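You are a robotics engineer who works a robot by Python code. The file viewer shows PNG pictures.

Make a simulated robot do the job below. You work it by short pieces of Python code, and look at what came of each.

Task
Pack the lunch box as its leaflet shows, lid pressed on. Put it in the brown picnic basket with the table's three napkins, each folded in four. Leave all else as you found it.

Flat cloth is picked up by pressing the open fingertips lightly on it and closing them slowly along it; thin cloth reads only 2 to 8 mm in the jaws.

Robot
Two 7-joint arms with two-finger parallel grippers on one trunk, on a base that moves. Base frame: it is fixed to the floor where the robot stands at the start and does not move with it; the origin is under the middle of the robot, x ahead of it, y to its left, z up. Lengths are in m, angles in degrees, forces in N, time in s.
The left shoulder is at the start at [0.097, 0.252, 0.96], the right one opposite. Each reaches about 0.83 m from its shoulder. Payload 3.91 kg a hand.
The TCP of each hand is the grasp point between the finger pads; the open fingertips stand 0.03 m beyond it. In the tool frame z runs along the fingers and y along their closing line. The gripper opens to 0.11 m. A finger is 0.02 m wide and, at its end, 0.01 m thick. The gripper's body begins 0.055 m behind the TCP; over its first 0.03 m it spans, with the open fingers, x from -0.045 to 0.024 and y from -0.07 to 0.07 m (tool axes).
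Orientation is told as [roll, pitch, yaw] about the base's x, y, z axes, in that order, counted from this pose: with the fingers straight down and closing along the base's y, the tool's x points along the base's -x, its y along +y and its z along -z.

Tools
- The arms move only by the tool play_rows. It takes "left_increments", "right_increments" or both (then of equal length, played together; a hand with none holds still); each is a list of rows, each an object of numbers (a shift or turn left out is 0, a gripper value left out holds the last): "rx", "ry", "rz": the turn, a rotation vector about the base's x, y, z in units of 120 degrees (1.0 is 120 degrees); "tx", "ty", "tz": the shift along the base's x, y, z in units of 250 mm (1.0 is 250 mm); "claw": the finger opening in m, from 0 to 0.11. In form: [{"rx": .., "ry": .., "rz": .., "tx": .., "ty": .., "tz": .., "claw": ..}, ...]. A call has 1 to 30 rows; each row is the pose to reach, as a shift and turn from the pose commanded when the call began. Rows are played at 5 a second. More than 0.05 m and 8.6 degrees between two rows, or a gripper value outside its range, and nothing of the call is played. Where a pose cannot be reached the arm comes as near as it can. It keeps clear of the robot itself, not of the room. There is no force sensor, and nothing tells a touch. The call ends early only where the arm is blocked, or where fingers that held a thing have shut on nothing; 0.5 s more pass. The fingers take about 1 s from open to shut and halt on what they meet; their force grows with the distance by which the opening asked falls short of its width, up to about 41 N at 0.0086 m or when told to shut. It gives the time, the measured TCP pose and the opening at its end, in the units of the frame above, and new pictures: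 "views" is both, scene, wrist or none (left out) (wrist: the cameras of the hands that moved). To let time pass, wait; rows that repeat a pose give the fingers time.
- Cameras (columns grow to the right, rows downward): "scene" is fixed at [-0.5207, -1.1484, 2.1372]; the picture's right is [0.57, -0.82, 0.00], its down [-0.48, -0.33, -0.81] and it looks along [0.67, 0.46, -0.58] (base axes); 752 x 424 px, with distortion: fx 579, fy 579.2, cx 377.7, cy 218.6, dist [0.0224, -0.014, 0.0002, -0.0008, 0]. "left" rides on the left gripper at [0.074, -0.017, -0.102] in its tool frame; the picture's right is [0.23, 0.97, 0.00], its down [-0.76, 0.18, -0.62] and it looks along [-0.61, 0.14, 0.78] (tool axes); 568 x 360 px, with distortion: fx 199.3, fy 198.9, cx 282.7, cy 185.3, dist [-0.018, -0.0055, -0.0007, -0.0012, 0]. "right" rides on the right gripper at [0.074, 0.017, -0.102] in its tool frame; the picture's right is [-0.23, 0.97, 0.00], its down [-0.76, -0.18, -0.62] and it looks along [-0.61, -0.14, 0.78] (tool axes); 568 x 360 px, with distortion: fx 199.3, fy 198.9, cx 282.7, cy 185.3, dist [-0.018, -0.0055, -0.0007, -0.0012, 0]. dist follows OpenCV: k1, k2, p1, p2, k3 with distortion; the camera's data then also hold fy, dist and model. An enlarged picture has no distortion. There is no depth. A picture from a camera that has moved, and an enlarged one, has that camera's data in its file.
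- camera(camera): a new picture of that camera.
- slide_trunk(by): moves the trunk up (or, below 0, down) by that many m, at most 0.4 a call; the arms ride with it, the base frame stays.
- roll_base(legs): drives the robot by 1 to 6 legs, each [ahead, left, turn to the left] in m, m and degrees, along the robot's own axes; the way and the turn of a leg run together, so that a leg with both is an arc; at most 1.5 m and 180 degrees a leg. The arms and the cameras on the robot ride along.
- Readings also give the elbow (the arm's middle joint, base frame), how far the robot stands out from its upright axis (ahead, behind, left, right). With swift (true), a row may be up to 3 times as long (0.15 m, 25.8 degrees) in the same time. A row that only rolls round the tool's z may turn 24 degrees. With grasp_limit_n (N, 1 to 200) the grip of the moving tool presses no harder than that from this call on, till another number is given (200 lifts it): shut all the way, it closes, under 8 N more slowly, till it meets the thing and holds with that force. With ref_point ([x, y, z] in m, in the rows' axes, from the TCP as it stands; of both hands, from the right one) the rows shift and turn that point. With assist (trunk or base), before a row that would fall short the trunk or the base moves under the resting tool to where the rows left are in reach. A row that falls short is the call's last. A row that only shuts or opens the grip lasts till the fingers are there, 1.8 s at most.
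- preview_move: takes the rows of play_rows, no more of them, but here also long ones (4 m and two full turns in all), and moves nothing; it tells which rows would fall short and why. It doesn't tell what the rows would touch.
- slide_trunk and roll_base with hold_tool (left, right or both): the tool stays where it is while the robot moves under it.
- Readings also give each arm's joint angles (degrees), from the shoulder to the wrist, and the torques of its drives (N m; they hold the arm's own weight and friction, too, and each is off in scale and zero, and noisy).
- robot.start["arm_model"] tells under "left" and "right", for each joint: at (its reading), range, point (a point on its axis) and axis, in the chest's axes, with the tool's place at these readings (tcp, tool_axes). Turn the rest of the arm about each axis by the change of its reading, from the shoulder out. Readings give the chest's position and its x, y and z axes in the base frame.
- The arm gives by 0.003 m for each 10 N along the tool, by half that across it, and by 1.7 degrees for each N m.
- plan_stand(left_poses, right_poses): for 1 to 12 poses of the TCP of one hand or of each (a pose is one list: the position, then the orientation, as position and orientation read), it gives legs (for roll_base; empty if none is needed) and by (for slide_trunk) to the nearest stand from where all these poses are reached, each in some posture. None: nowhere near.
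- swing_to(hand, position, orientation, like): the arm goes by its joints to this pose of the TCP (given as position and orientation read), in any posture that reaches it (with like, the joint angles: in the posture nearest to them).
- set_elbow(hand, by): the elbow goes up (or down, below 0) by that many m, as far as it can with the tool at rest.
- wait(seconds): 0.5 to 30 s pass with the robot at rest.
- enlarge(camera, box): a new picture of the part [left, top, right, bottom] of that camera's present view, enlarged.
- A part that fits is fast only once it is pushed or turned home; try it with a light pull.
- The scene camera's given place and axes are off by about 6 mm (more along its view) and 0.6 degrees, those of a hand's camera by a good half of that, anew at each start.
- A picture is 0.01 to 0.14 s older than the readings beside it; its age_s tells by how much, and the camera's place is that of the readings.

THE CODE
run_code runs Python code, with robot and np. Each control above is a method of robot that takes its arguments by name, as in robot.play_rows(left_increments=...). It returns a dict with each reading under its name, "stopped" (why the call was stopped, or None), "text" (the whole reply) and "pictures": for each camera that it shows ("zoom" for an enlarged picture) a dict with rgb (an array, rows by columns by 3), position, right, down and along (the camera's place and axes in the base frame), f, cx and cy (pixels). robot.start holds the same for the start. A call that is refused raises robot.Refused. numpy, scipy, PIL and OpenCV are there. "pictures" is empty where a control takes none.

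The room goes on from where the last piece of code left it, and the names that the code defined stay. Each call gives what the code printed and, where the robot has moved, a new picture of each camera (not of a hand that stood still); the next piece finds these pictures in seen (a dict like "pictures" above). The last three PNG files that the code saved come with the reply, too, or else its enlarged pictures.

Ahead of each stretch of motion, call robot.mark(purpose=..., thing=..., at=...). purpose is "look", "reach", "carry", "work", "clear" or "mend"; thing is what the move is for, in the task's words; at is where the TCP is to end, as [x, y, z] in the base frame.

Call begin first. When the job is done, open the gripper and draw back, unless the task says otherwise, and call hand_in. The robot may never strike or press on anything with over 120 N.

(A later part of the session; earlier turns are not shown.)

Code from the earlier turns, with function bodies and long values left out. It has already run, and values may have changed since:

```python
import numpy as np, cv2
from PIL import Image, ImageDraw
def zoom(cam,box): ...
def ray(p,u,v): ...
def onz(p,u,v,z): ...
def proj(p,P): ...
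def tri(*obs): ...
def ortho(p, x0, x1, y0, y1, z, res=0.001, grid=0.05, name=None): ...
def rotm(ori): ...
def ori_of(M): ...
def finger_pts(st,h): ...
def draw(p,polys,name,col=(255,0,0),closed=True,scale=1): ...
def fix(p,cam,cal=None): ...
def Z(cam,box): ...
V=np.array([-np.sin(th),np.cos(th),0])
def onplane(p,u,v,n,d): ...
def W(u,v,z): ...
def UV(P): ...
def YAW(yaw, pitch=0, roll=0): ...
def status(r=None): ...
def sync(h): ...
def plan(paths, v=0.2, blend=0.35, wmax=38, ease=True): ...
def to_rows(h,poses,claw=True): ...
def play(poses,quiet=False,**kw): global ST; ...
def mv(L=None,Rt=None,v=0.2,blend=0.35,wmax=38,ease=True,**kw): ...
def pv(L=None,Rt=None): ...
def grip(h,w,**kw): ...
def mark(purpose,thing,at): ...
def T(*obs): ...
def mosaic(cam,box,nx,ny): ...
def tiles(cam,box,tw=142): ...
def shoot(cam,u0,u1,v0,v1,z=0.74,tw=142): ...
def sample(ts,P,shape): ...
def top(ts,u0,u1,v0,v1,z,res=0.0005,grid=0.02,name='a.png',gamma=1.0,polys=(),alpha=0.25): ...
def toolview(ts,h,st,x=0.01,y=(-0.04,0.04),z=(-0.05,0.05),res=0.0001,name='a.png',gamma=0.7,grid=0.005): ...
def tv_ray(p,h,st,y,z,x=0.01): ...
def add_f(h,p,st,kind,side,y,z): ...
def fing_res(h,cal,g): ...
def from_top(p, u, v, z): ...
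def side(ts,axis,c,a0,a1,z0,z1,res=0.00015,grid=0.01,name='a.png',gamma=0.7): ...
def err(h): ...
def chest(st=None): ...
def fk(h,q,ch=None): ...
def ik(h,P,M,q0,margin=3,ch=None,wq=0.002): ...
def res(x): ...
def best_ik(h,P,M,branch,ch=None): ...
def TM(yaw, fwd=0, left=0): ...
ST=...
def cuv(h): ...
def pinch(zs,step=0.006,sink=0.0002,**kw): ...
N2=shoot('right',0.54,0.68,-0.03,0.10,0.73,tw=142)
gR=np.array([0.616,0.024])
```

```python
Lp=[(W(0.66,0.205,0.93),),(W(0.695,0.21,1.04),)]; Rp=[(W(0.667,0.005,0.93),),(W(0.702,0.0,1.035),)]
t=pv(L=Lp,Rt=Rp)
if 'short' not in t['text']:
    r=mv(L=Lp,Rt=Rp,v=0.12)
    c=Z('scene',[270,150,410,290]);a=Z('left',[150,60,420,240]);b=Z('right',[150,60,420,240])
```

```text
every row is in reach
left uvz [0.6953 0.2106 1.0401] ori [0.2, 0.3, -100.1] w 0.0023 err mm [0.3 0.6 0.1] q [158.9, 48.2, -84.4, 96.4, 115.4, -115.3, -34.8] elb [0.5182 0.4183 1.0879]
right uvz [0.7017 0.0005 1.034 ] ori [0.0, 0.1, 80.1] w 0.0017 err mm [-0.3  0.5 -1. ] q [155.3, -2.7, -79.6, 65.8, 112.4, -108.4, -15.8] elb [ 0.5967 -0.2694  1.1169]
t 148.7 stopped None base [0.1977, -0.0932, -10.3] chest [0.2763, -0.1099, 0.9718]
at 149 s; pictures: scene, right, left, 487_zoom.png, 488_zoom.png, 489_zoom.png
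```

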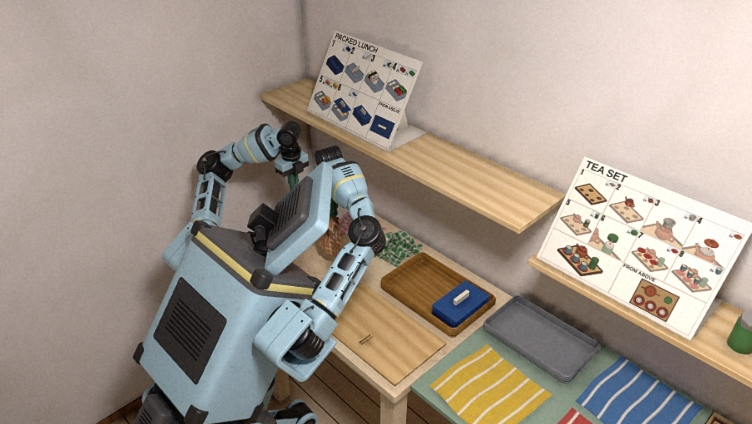

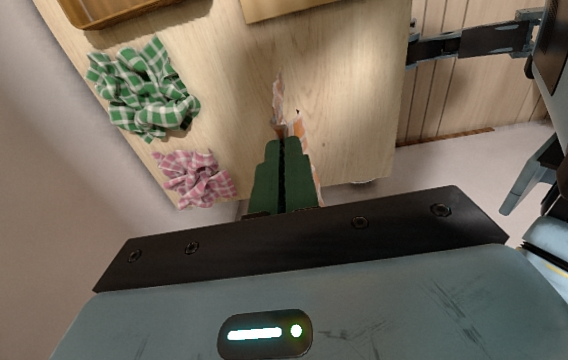

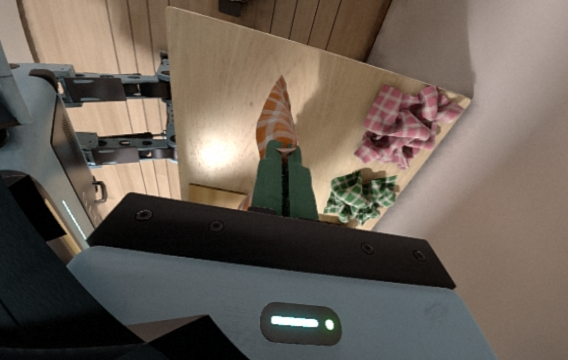

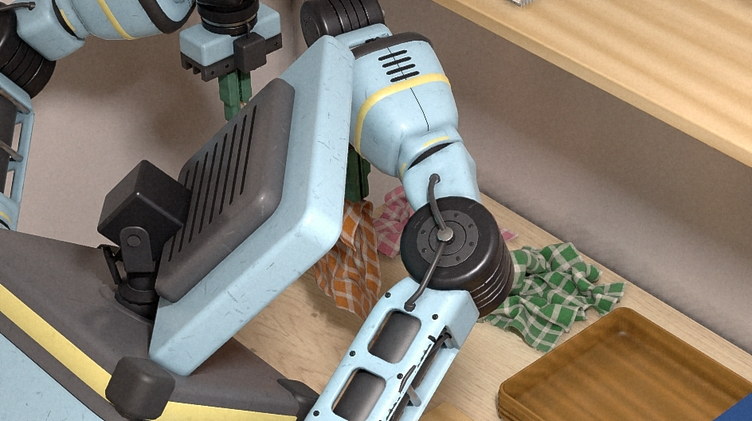

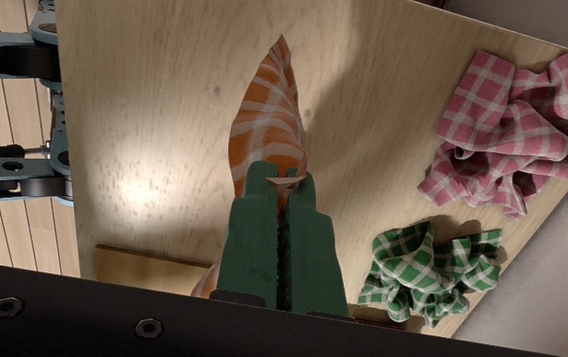

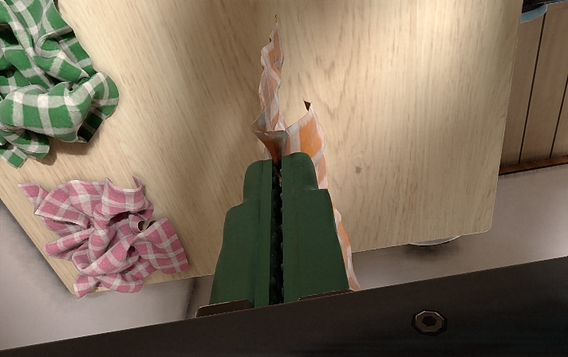

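```python
c2=Z('scene',[315,205,365,265]); b2=Z('right',[245,55,335,215]); a2=Z('left',[235,65,325,215])
print(T((c,365,318),(b,276,18)))
for z in (0.72,0.74,0.76,0.78): print(z,UV(onz(a,282,35,z)),UV(onz(b,276,18,z)))
```

```text
(array([ 0.6898, -0.0254,  0.8473]), array([10.3, 10.3]))
0.72 [0.7001 0.216  0.72  ] [ 0.7013 -0.0155  0.72  ]
0.74 [0.6991 0.2192 0.74  ] [ 0.7007 -0.0182  0.74  ]
0.76 [0.6981 0.2223 0.76  ] [ 0.7    -0.0208  0.76  ]
0.78 [0.6971 0.2254 0.78  ] [ 0.6994 -0.0235  0.78  ]
at 150 s; pictures: 491_zoom.png, 492_zoom.png, 493_zoom.png
```

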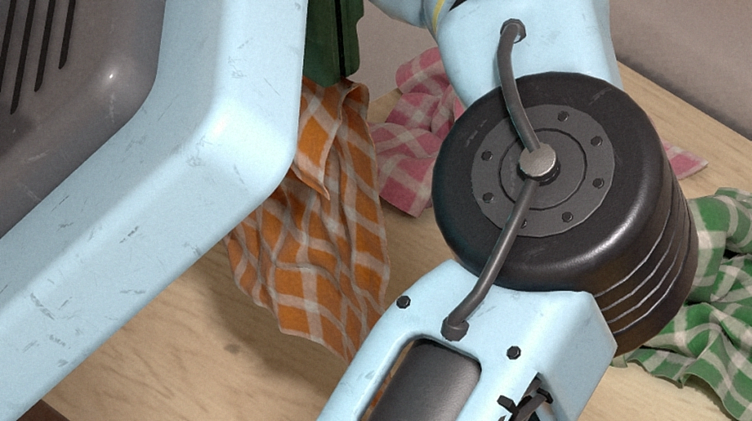

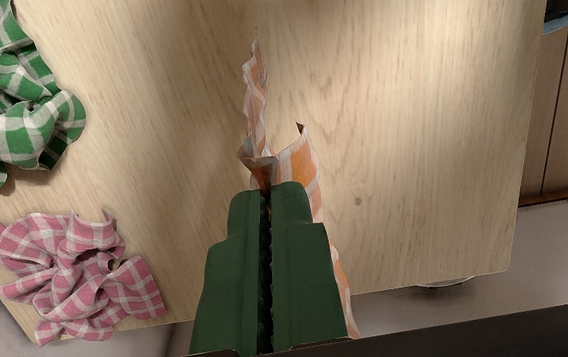

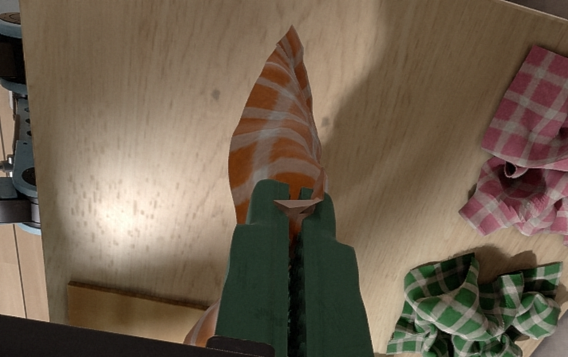

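```python
side([c2,c],'u',0.698,-0.08,0.28,0.70,1.05,res=0.0005,grid=0.02,name='a.png')
a3=Z('left',[255,70,310,150]); Image.fromarray((255*(a3['rgb']/255.)**0.6).astype(np.uint8)).resize((1136,720)).save('b.png')
PK=shoot('left',0.85,1.08,-0.13,0.28,0.73,tw=80); PG=shoot('right',0.85,1.08,-0.13,0.28,0.73,tw=80)
top(PK,0.84,1.10,-0.16,0.30,0.727,res=0.0004,grid=0.02,name='c.png',alpha=0.15,gamma=0.8);
```

```text
at 150 s; pictures: a.png, b.png, c.png
```

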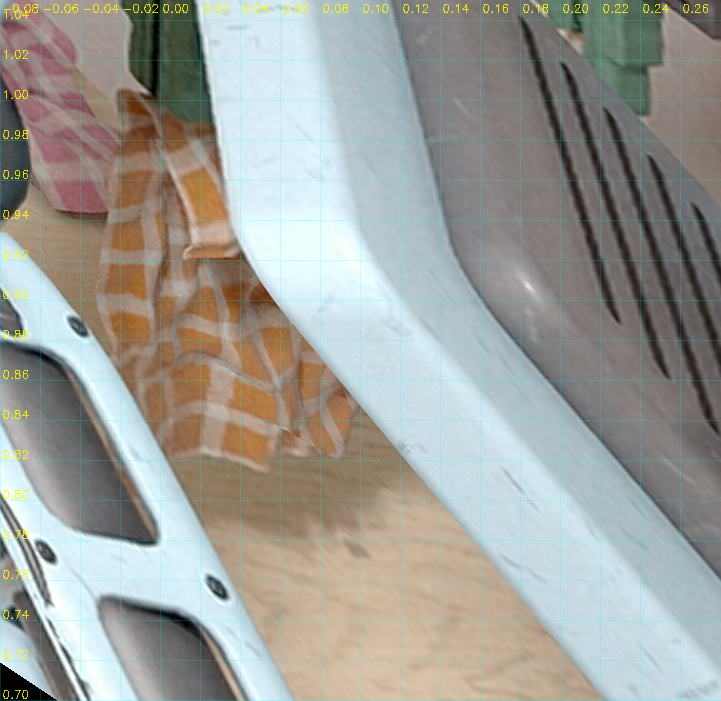

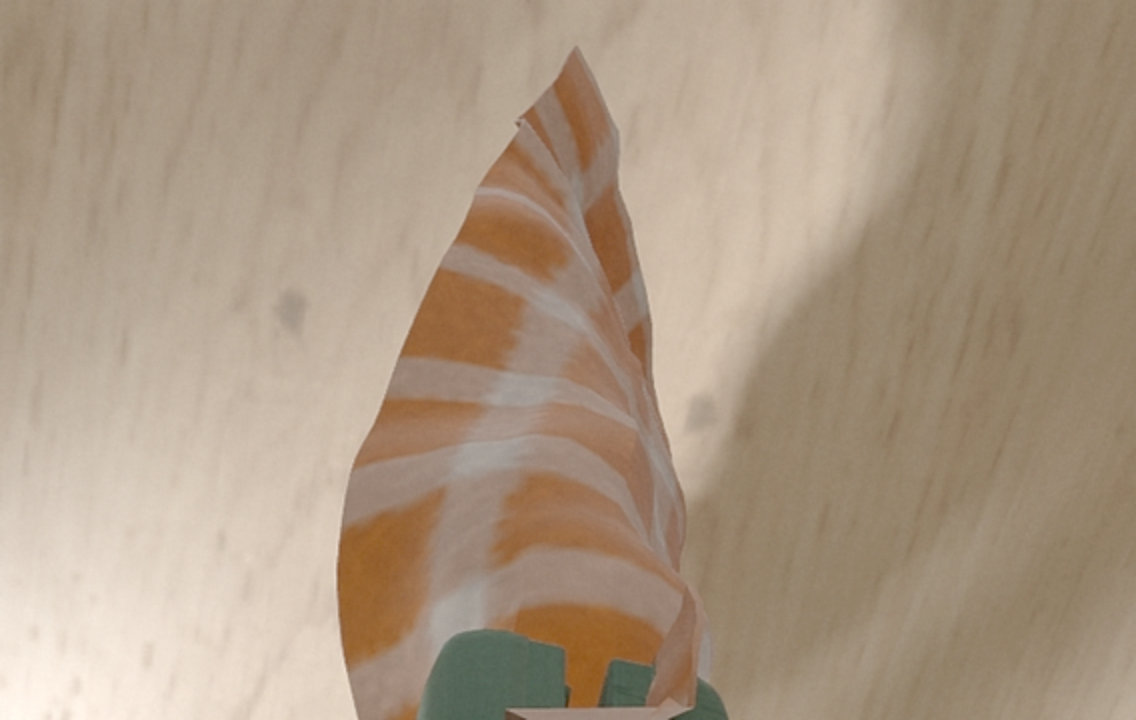

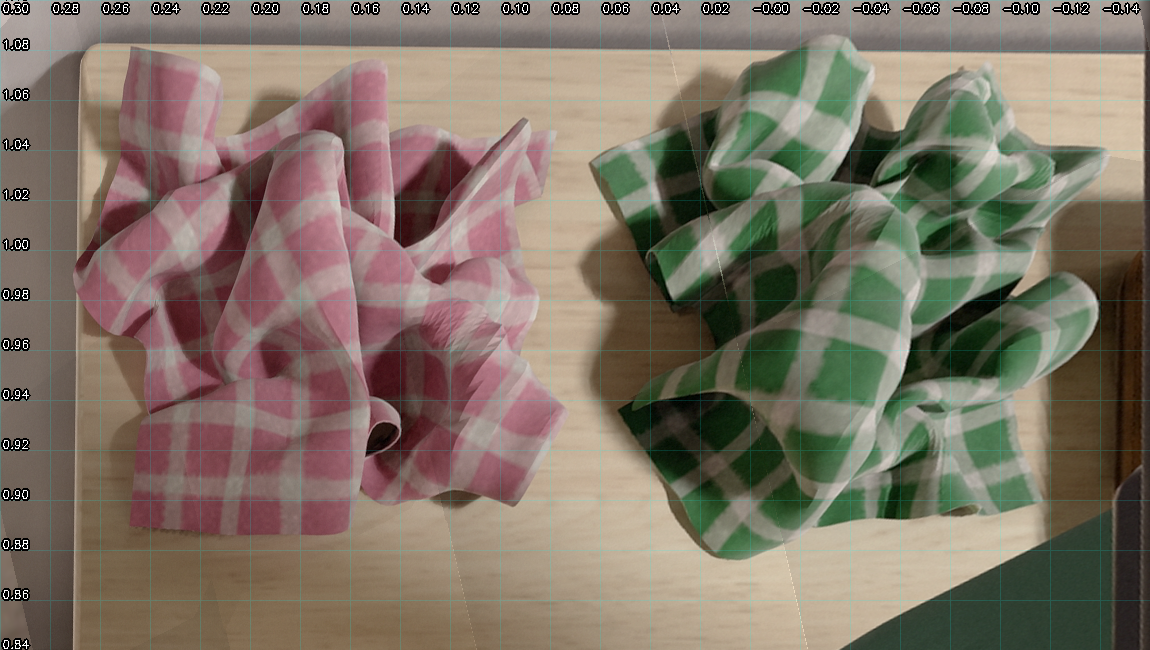

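```python
print(UV(onplane(b,355,288,V,0.08)),UV(onplane(a,193,295,V,0.13)))
r=mv(L=[(W(0.695,0.217,1.035),)],Rt=[(W(0.702,-0.015,1.03),)],v=0.04)
def views3(sb=[300,190,380,280]):
    c=Z('scene',sb); b=Z('right',[225,50,355,220]); a=Z('left',[215,50,345,220]); return a,b,c
a,b,c=views3()
```

```text
[0.6799 0.08   0.9856] [0.669  0.13   0.9972]
left uvz [0.6952 0.2171 1.0346] ori [0.2, 0.3, -100.1] w 0.0023 err mm [ 0.2  0.1 -0.4] q [158.3, 49.4, -84.3, 97.2, 114.8, -115.2, -35.4] elb [0.5151 0.4239 1.083 ]
right uvz [ 0.7024 -0.0153  1.0294] ori [0.0, 0.0, 80.1] w 0.0017 err mm [ 0.4 -0.3 -0.6] q [154.4, 0.3, -79.3, 69.6, 112.2, -108.2, -15.0] elb [ 0.601  -0.2871  1.1131]
t 151.5 stopped None base [0.1977, -0.0932, -10.3] chest [0.2763, -0.11, 0.9718]
at 152 s; pictures: scene, right, left, 525_zoom.png, 526_zoom.png, 527_zoom.png
```

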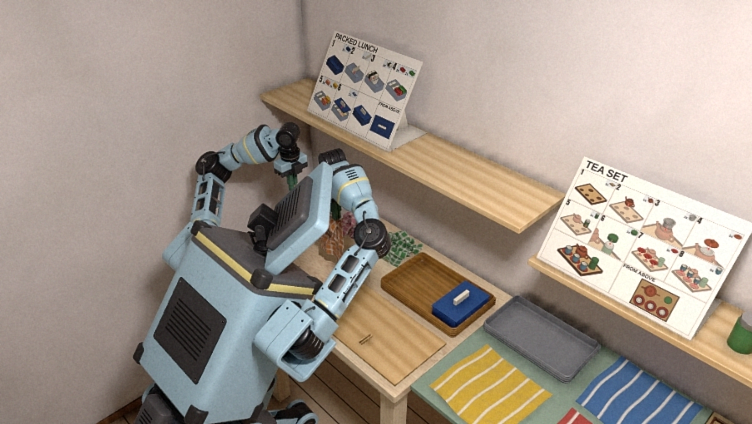

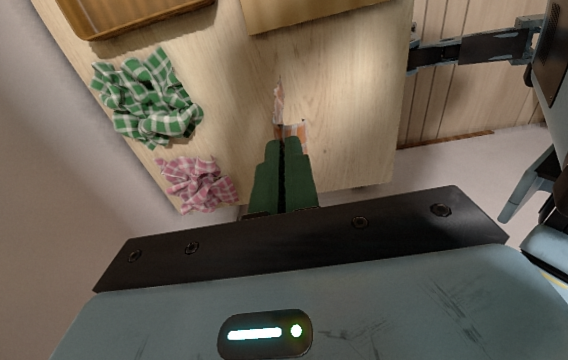

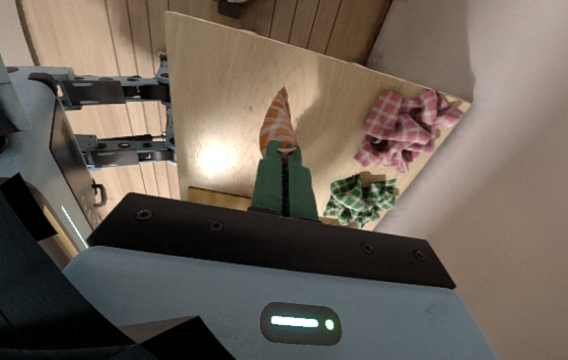

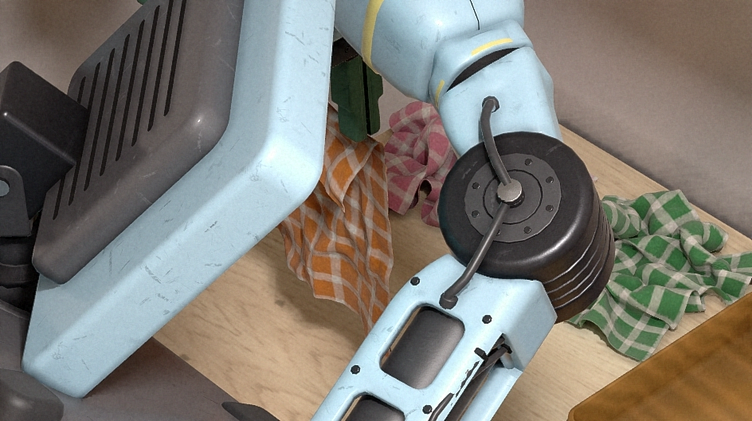

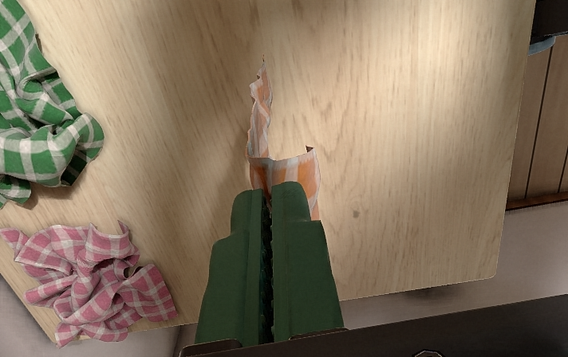

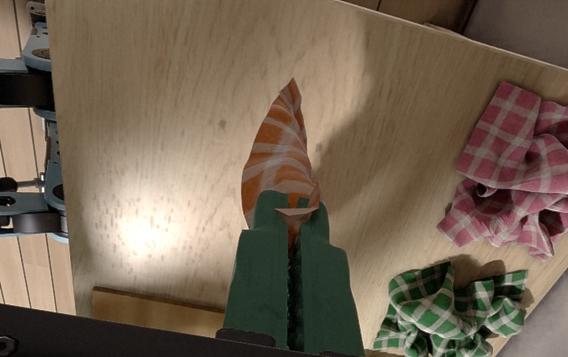

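```python
def both(pts,vl,vr,du=0.007,dz=-0.008,Ml=None,Mr=None):
    return [(W(u,vl,z),Ml) for u,z in pts],[(W(u+du,vr,z+dz),Mr) for u,z in pts]
Lp,Rp=both([(0.635,1.012),(0.66,0.985),(0.815,0.855)],0.209,-0.023)
t=pv(L=Lp,Rt=Rp)
if 'short' not in t['text']:
    mark('work','orange napkin',Rp[-1][0])
    r=mv(L=Lp,Rt=Rp,v=[0.07,0.08,0.1])
    c=Z('scene',[290,215,400,295]);a=Z('left',[100,40,400,230]);b=Z('right',[170,40,470,230])
```

```text
every row is in reach
left uvz [0.8155 0.2096 0.8544] ori [-0.1, -0.2, -100.1] w 0.0023 err mm [ 0.5  0.6 -0.6] q [140.3, 42.7, -94.1, 84.6, 98.8, -95.0, -47.8] elb [0.5693 0.3938 1.0129]
right uvz [ 0.8223 -0.0226  0.8463] ori [-0.1, 0.3, 79.9] w 0.0017 err mm [ 0.3  0.4 -0.7] q [137.5, -3.6, -91.8, 54.0, 98.8, -93.9, -32.6] elb [ 0.6313 -0.2633  1.0121]
t 156.1 stopped None base [0.1977, -0.0932, -10.3] chest [0.2769, -0.1099, 0.9707]
at 156 s; pictures: scene, right, left, 531_zoom.png, 532_zoom.png, 533_zoom.png
```

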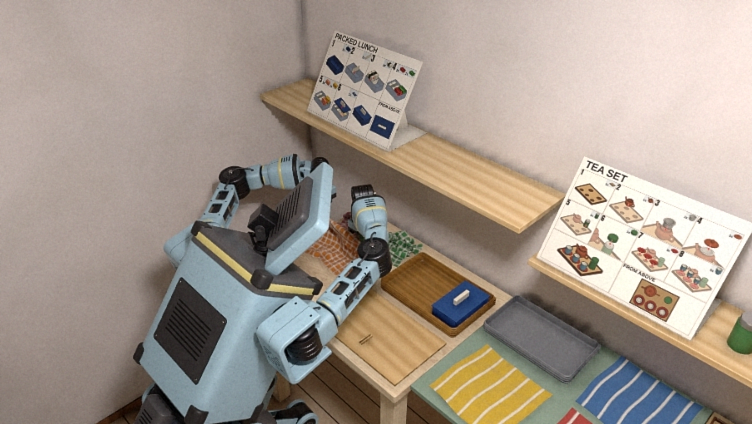

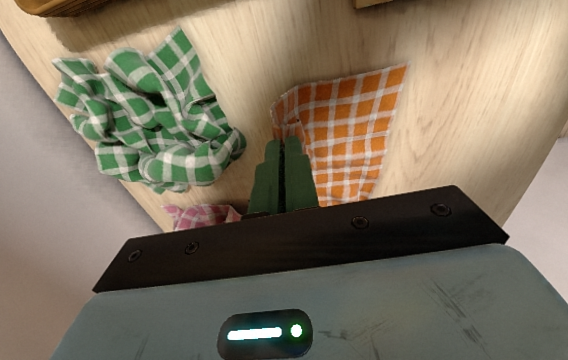

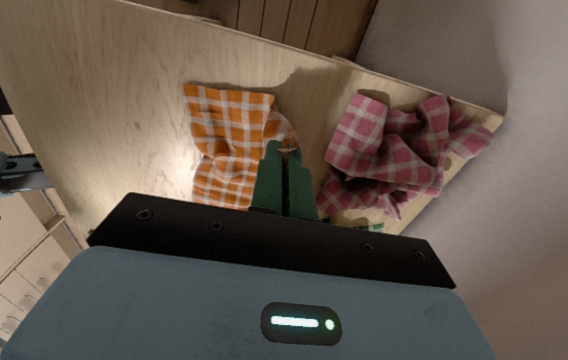

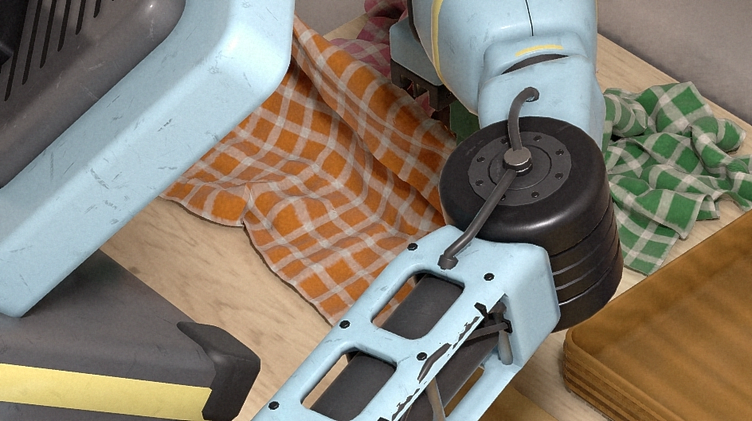

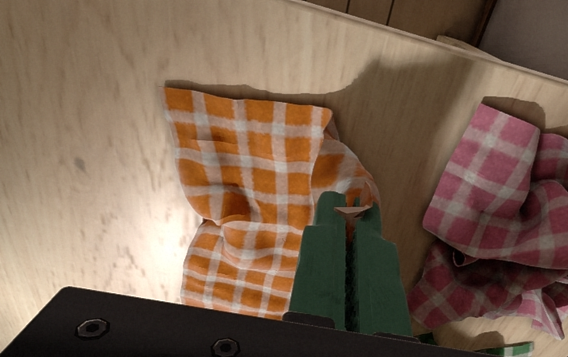

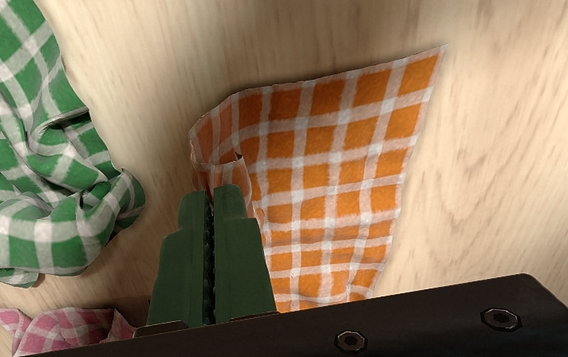

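```python
def look2(u0=0.62,u1=0.88,v0=-0.09,v1=0.27,z=0.722,res=0.00035,scene=False):
    global OL,OR,OS
    OL=shoot('left',u0,u1,v0,v1,z,tw=160); OR=shoot('right',u0,u1,v0,v1,z,tw=160)
    top(OL,u0,u1,v0,v1,z,res=res,grid=0.02,name='a.png',alpha=0.18,gamma=0.8); top(OR,u0,u1,v0,v1,z,res=res,grid=0.02,name='b.png',alpha=0.18,gamma=0.8)
    if scene:
        OS=shoot('scene',u0,u1,v0,v1,z,tw=110); top(OS,u0,u1,v0,v1,z+0.004,res=res,grid=0.02,name='c.png',alpha=0.18,gamma=0.9)
    print('cams',UV(OL[0]['position']),UV(OR[0]['position']))
look2()
```

```text
cams [0.7994 0.2828 0.9577] [ 0.8084 -0.0931  0.9462]
at 156 s; pictures: a.png, b.png
```

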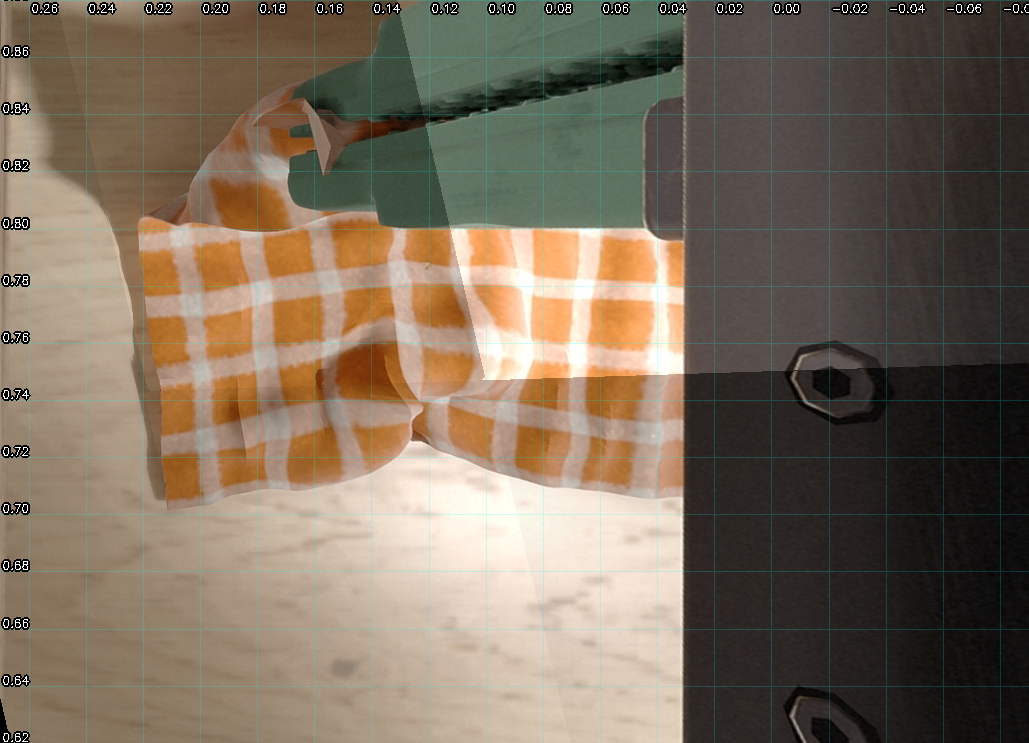

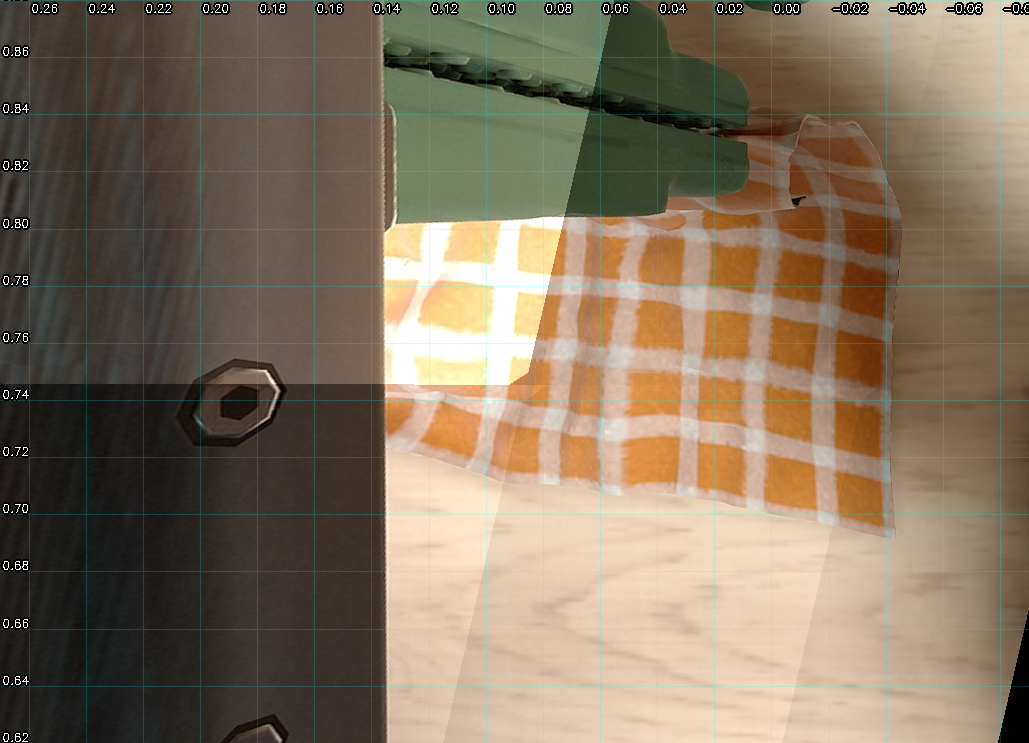

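```python
def tip(u,v,z,M): return (W(u,v,z)-M[:,2]*0.03,M)   # pose that puts the fingertips there
Lp=[tip(0.812,0.207,0.815,TM(-90)),tip(0.77,0.206,0.80,TM(-90,5)),tip(0.725,0.204,0.762,TM(-90,10))]
Rp=[tip(0.82,-0.023,0.808,TM(90,-3)),tip(0.775,-0.023,0.795,TM(90,-12)),tip(0.722,-0.022,0.765,TM(90,-22))]
t=pv(L=Lp,Rt=Rp)
if 'short' not in t['text']:
    mark('work','orange napkin',W(0.722,-0.022,0.76))
    r=mv(L=Lp,Rt=Rp,v=0.08)
    look2(scene=True)
```

```text
every row is in reach
left uvz [0.7199 0.2041 0.7918] ori [10.0, -0.2, -100.1] w 0.0023 err mm [0.1 0.1 0.3] q [135.1, 58.3, -95.0, 118.7, 85.2, -84.1, -29.0] elb [0.5103 0.4575 0.9819]
right uvz [ 0.7332 -0.0222  0.7918] ori [21.9, 0.1, 80.3] w 0.0017 err mm [-0.  -0.2 -1. ] q [128.6, -0.5, -89.4, 62.9, 110.0, -100.7, -25.2] elb [ 0.6386 -0.2812  0.963 ]
t 158.8 stopped None base [0.1977, -0.0932, -10.3] chest [0.2764, -0.1098, 0.9715]
cams [0.6865 0.2772 0.8904] [ 0.7579 -0.0928  0.8898]
at 159 s; pictures: scene, right, left, a.png, b.png, c.png
```

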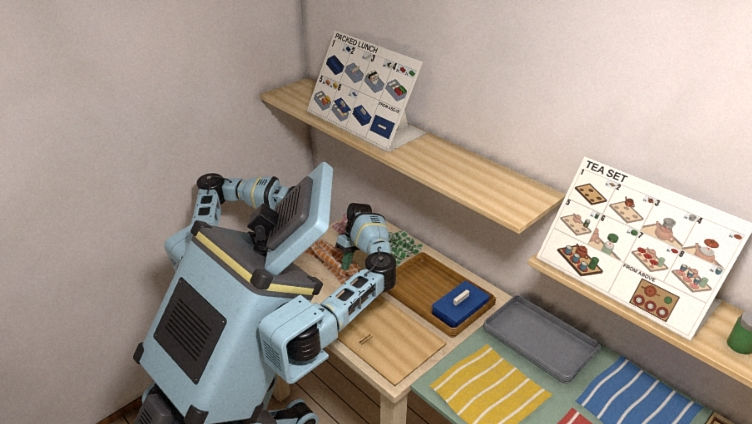

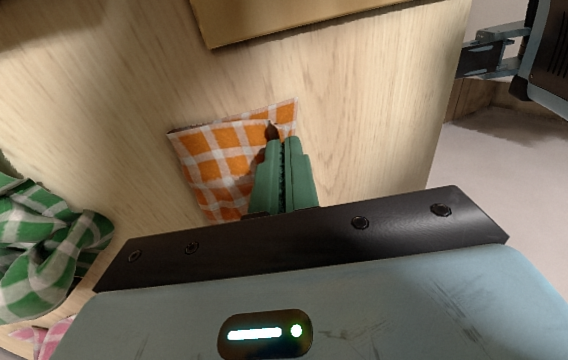

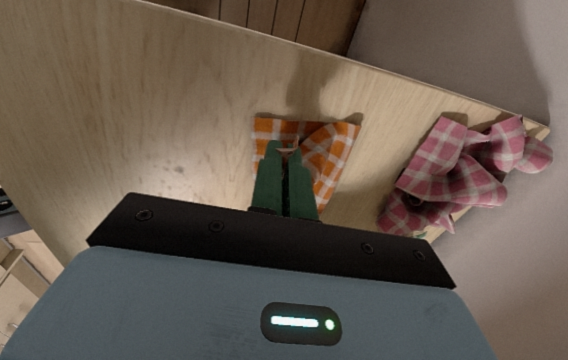

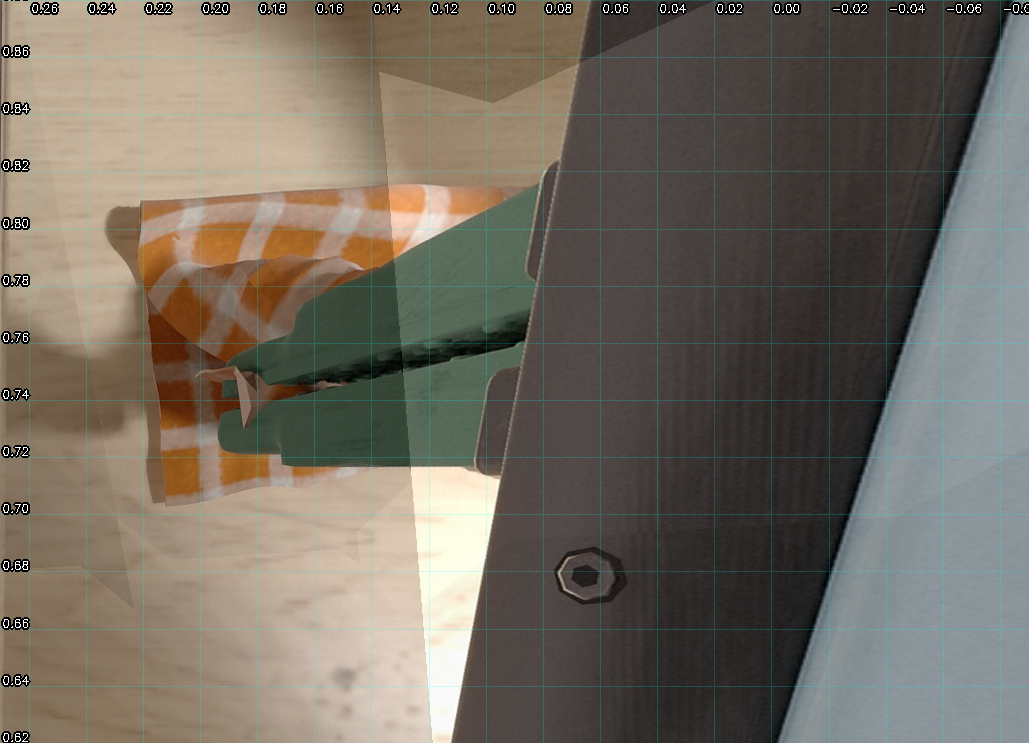

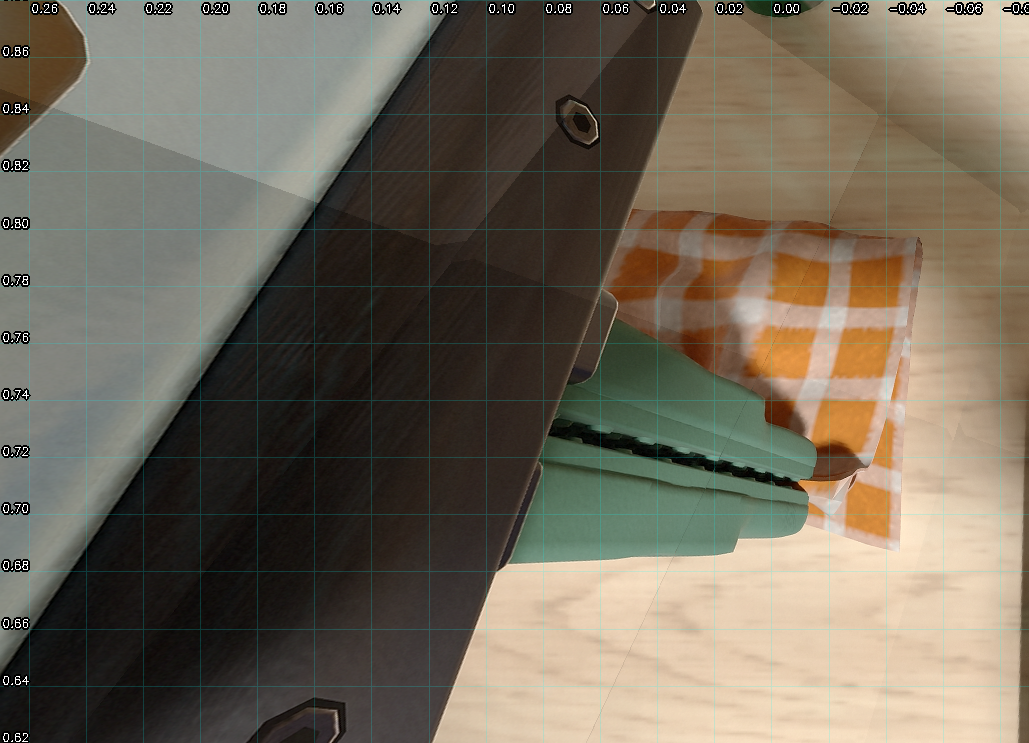

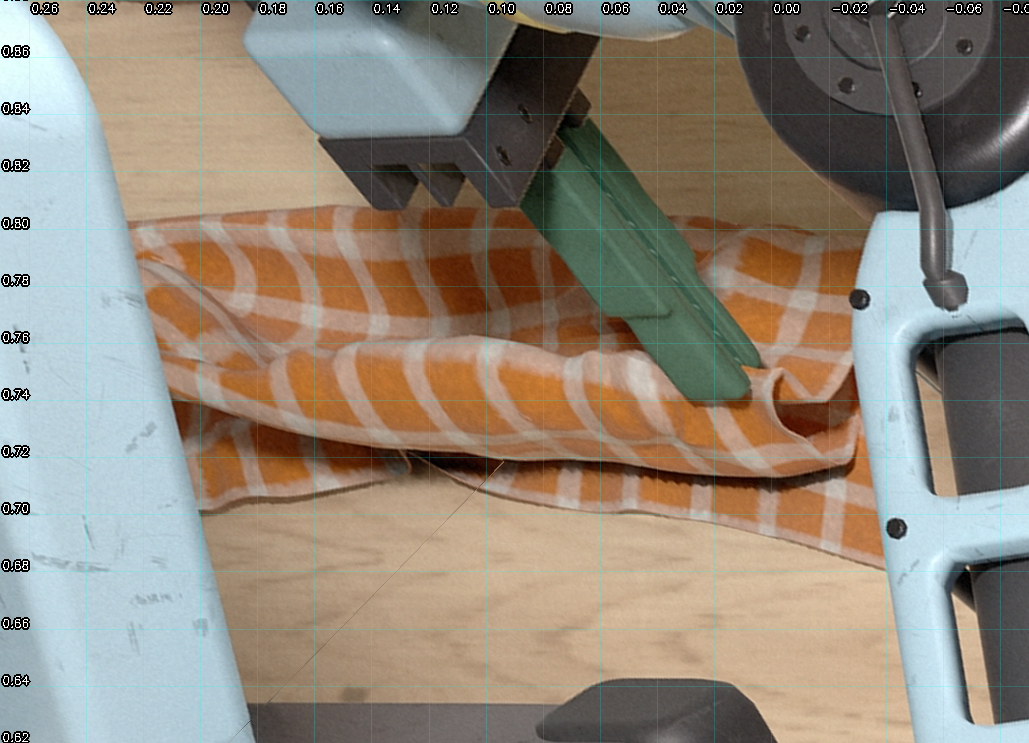

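```python
Lp=[tip(0.685,0.204,0.762,TM(-90,5)),tip(0.685,0.204,0.755,TM(-90,0))]
Rp=[tip(0.64,-0.018,0.762,TM(90,-15)),tip(0.672,-0.018,0.728,TM(90,0))]
t=pv(L=Lp,Rt=Rp)
if 'short' not in t['text']:
    mark('mend','orange napkin',Rp[-1][0])
    r=mv(L=Lp,Rt=Rp,v=[0.08,0.05],blend=0.15,quiet=True)
    r=grip('right',0.014,quiet=True)
    r=mv(Rt=[(W(0.668,-0.02,0.785),None,0.03)],v=0.06)
    OR=shoot('right',0.60,0.80,-0.08,0.10,0.722,tw=142); top(OR,0.60,0.80,-0.09,0.11,0.722,res=0.00025,grid=0.01,name='b.png',alpha=0.15,gamma=0.8);print(UV(OR[0]['position']))
    c=Z('scene',[300,240,380,300]); Image.fromarray(c['rgb']).save('c.png')
```

```text
every row is in reach
left uvz [0.685  0.2045 0.7849] ori [0.2, 0.1, -100.1] w 0.0023 err mm [ 0.   0.5 -0.1] q [136.2, 58.4, -96.8, 119.3, 93.6, -88.0, -29.1] elb [0.5091 0.4584 0.9841]
right uvz [ 0.6681 -0.02    0.7851] ori [0.1, 0.3, 80.3] w 0.0307 err mm [0.1 0.  0.1] q [133.8, 7.1, -93.4, 97.7, 95.4, -86.9, -0.4] elb [ 0.6381 -0.3262  0.9901]
t 163.4 stopped None base [0.1977, -0.0932, -10.3] chest [0.2766, -0.11, 0.971]
[ 0.6552 -0.0905  0.885 ]
at 163 s; pictures: scene, right, left, b.png, c.png
```

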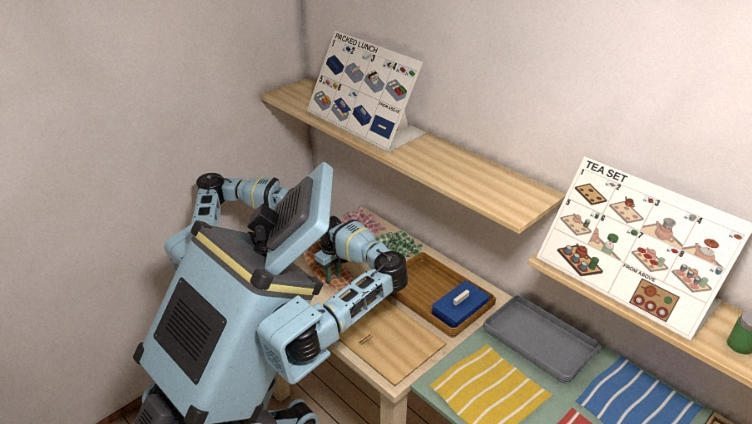

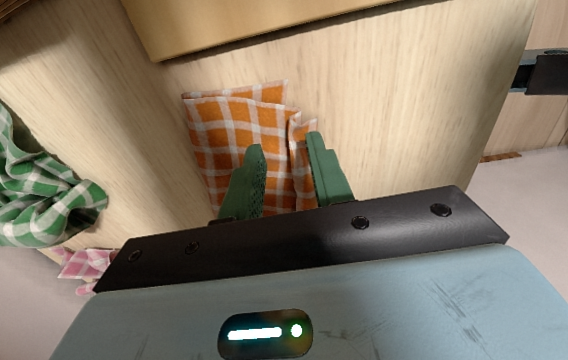

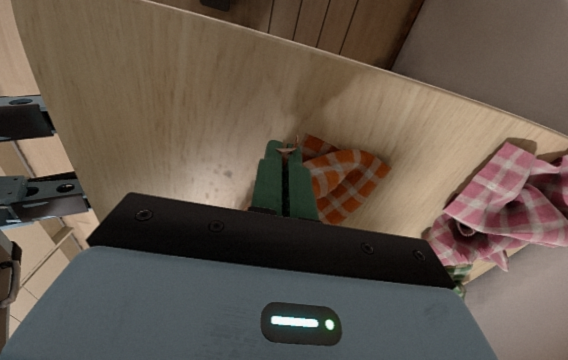

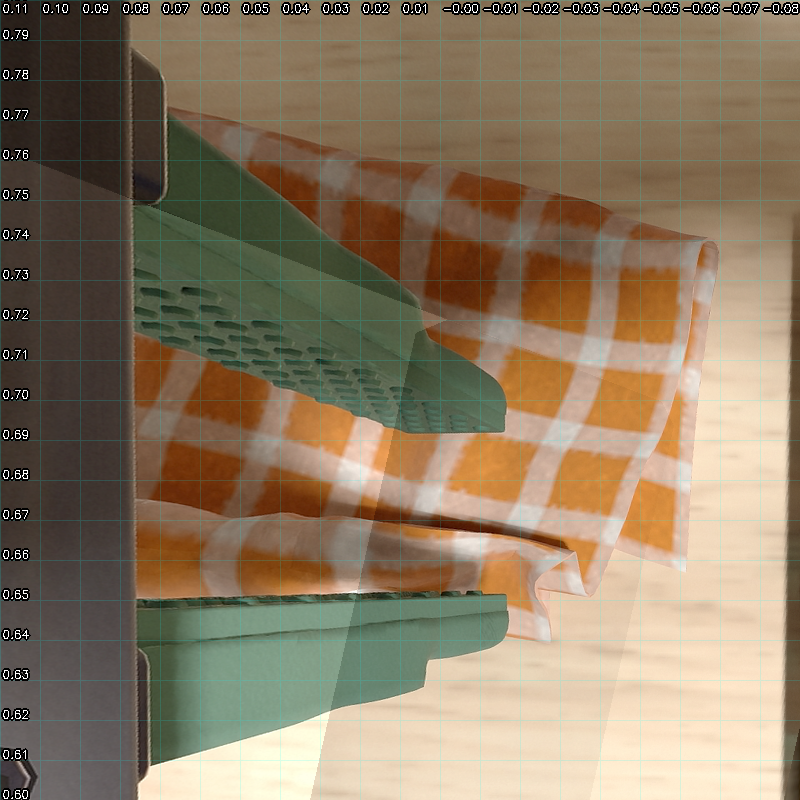

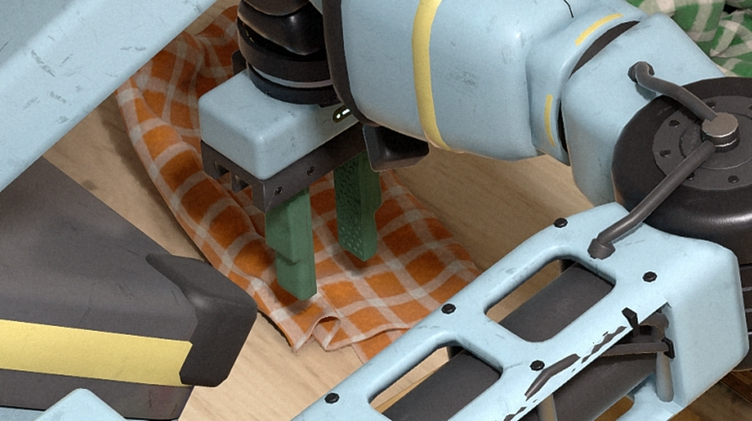

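```python
gR=np.array([0.6405,-0.026])
mark('reach','orange napkin',W(*gR,0.75))
r=mv(Rt=[(W(*gR,0.772),TM(20),0.022),(W(*gR,0.758),),(W(*gR,0.748),)],v=[0.06,0.05,0.025],blend=0.15,wmax=42); 
a=Z('right',[220,90,350,220])
zc=ST['right_position'][2]
if zc<0.753:
    pinch({'right':zc-0.0018},step=0.011)
b=Z('right',[220,90,350,220])
```

```text
left uvz [0.6848 0.2044 0.7852] ori [0.3, 0.1, -100.1] w 0.0023 err mm [-0.2  0.4  0.2] q [136.2, 58.4, -96.8, 119.3, 93.6, -88.0, -29.1] elb [0.5091 0.4585 0.983 ]
right uvz [ 0.6408 -0.0261  0.7503] ori [-0.2, 0.2, 10.3] w 0.0217 err mm [ 0.3 -0.1  2.3] q [132.4, 7.9, -97.5, 103.9, 92.8, -82.5, 74.7] elb [ 0.6384 -0.3313  0.98  ]
t 166.2 stopped None base [0.1977, -0.0932, -10.3] chest [0.2764, -0.11, 0.9706]
pinch {'right': (0.0017, array([-0.1,  0.6,  1.9]))} 5.7 s
at 172 s; pictures: scene, right, 594_zoom.png, 596_zoom.png
```

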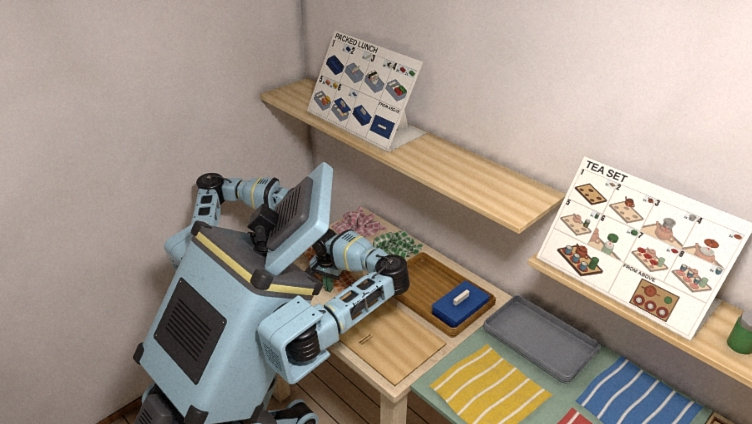

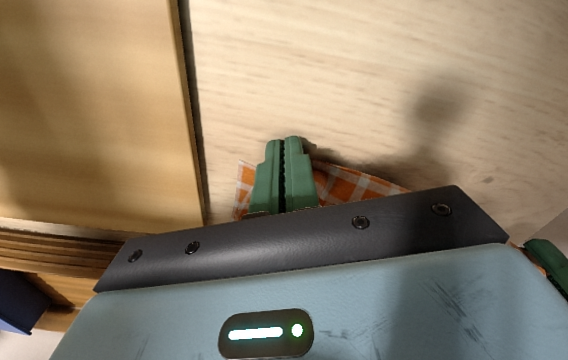

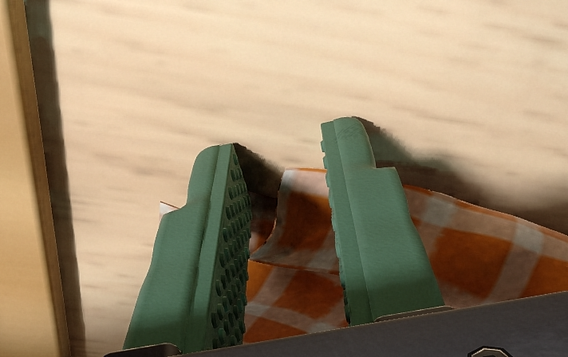

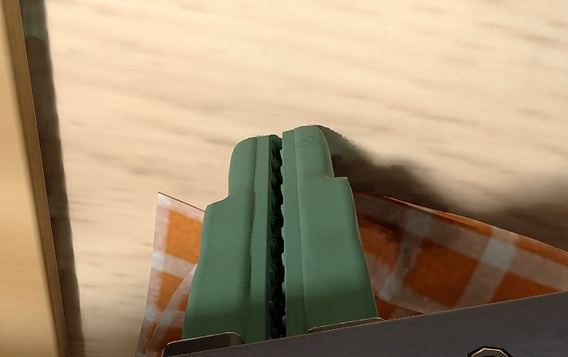

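```python
Lp=[(W(0.685,0.205,0.80),),(W(0.67,0.208,0.92),),(W(0.64,0.208,1.025),)]
Rp=[(W(0.655,-0.028,0.79),),(W(0.675,-0.038,0.925),TM(45)),(W(0.647,-0.042,1.04),TM(70))]
t=pv(L=Lp,Rt=Rp)
if 'short' not in t['text']:
    mark('work','orange napkin',Rp[-1][0])
    r=mv(L=Lp,Rt=Rp,v=[0.06,0.12,0.12])
    a,b,c=views3([280,200,380,290])
```

```text
right hand would fall short: row 3 (row 3: the arm would meet the robot's body; short by 0.014 m and 3.0 degrees; the last pose is in reach with the trunk moved by 0.05 m; with assist the robot looks for a place from which the rows are in reach)
at 172 s; pictures: scene
```

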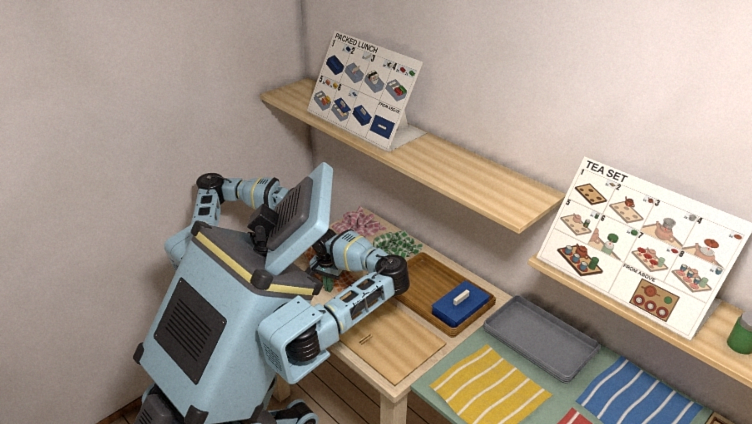

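```python
def go(L=None,Rt=None,**kw):
    t=pv(L=L,Rt=Rt)
    if 'short' in t['text']: raise RuntimeError('not in reach')
    return mv(L=L,Rt=Rt,**kw)
Lp=[(W(0.685,0.205,0.80),),(W(0.67,0.208,0.92),),(W(0.65,0.208,1.025),)]
Rp=[(W(0.655,-0.028,0.79),),(W(0.675,-0.038,0.925),TM(45)),(W(0.66,-0.042,1.037),TM(70,-5))]
mark('work','orange napkin',Rp[-1][0])
r=go(L=Lp,Rt=Rp,v=[0.06,0.12,0.12])
a,b,c=views3([280,200,380,290])
```

```text
every row is in reach
left uvz [0.65   0.2082 1.0255] ori [0.1, 0.0, -100.1] w 0.0023 err mm [0.  0.2 0.5] q [159.6, 53.4, -83.1, 107.6, 119.7, -113.6, -27.9] elb [0.4981 0.4401 1.0779]
right uvz [ 0.6602 -0.0415  1.0368] ori [4.8, 2.1, 60.3] w 0.0014 err mm [ 0.2  0.5 -0.2] q [152.0, 5.0, -73.4, 78.9, 117.1, -112.6, 13.1] elb [ 0.6069 -0.3142  1.103 ]
t 175.5 stopped None base [0.1977, -0.0932, -10.3] chest [0.2765, -0.1099, 0.9713]
at 176 s; pictures: scene, right, left, 602_zoom.png, 603_zoom.png, 604_zoom.png
```

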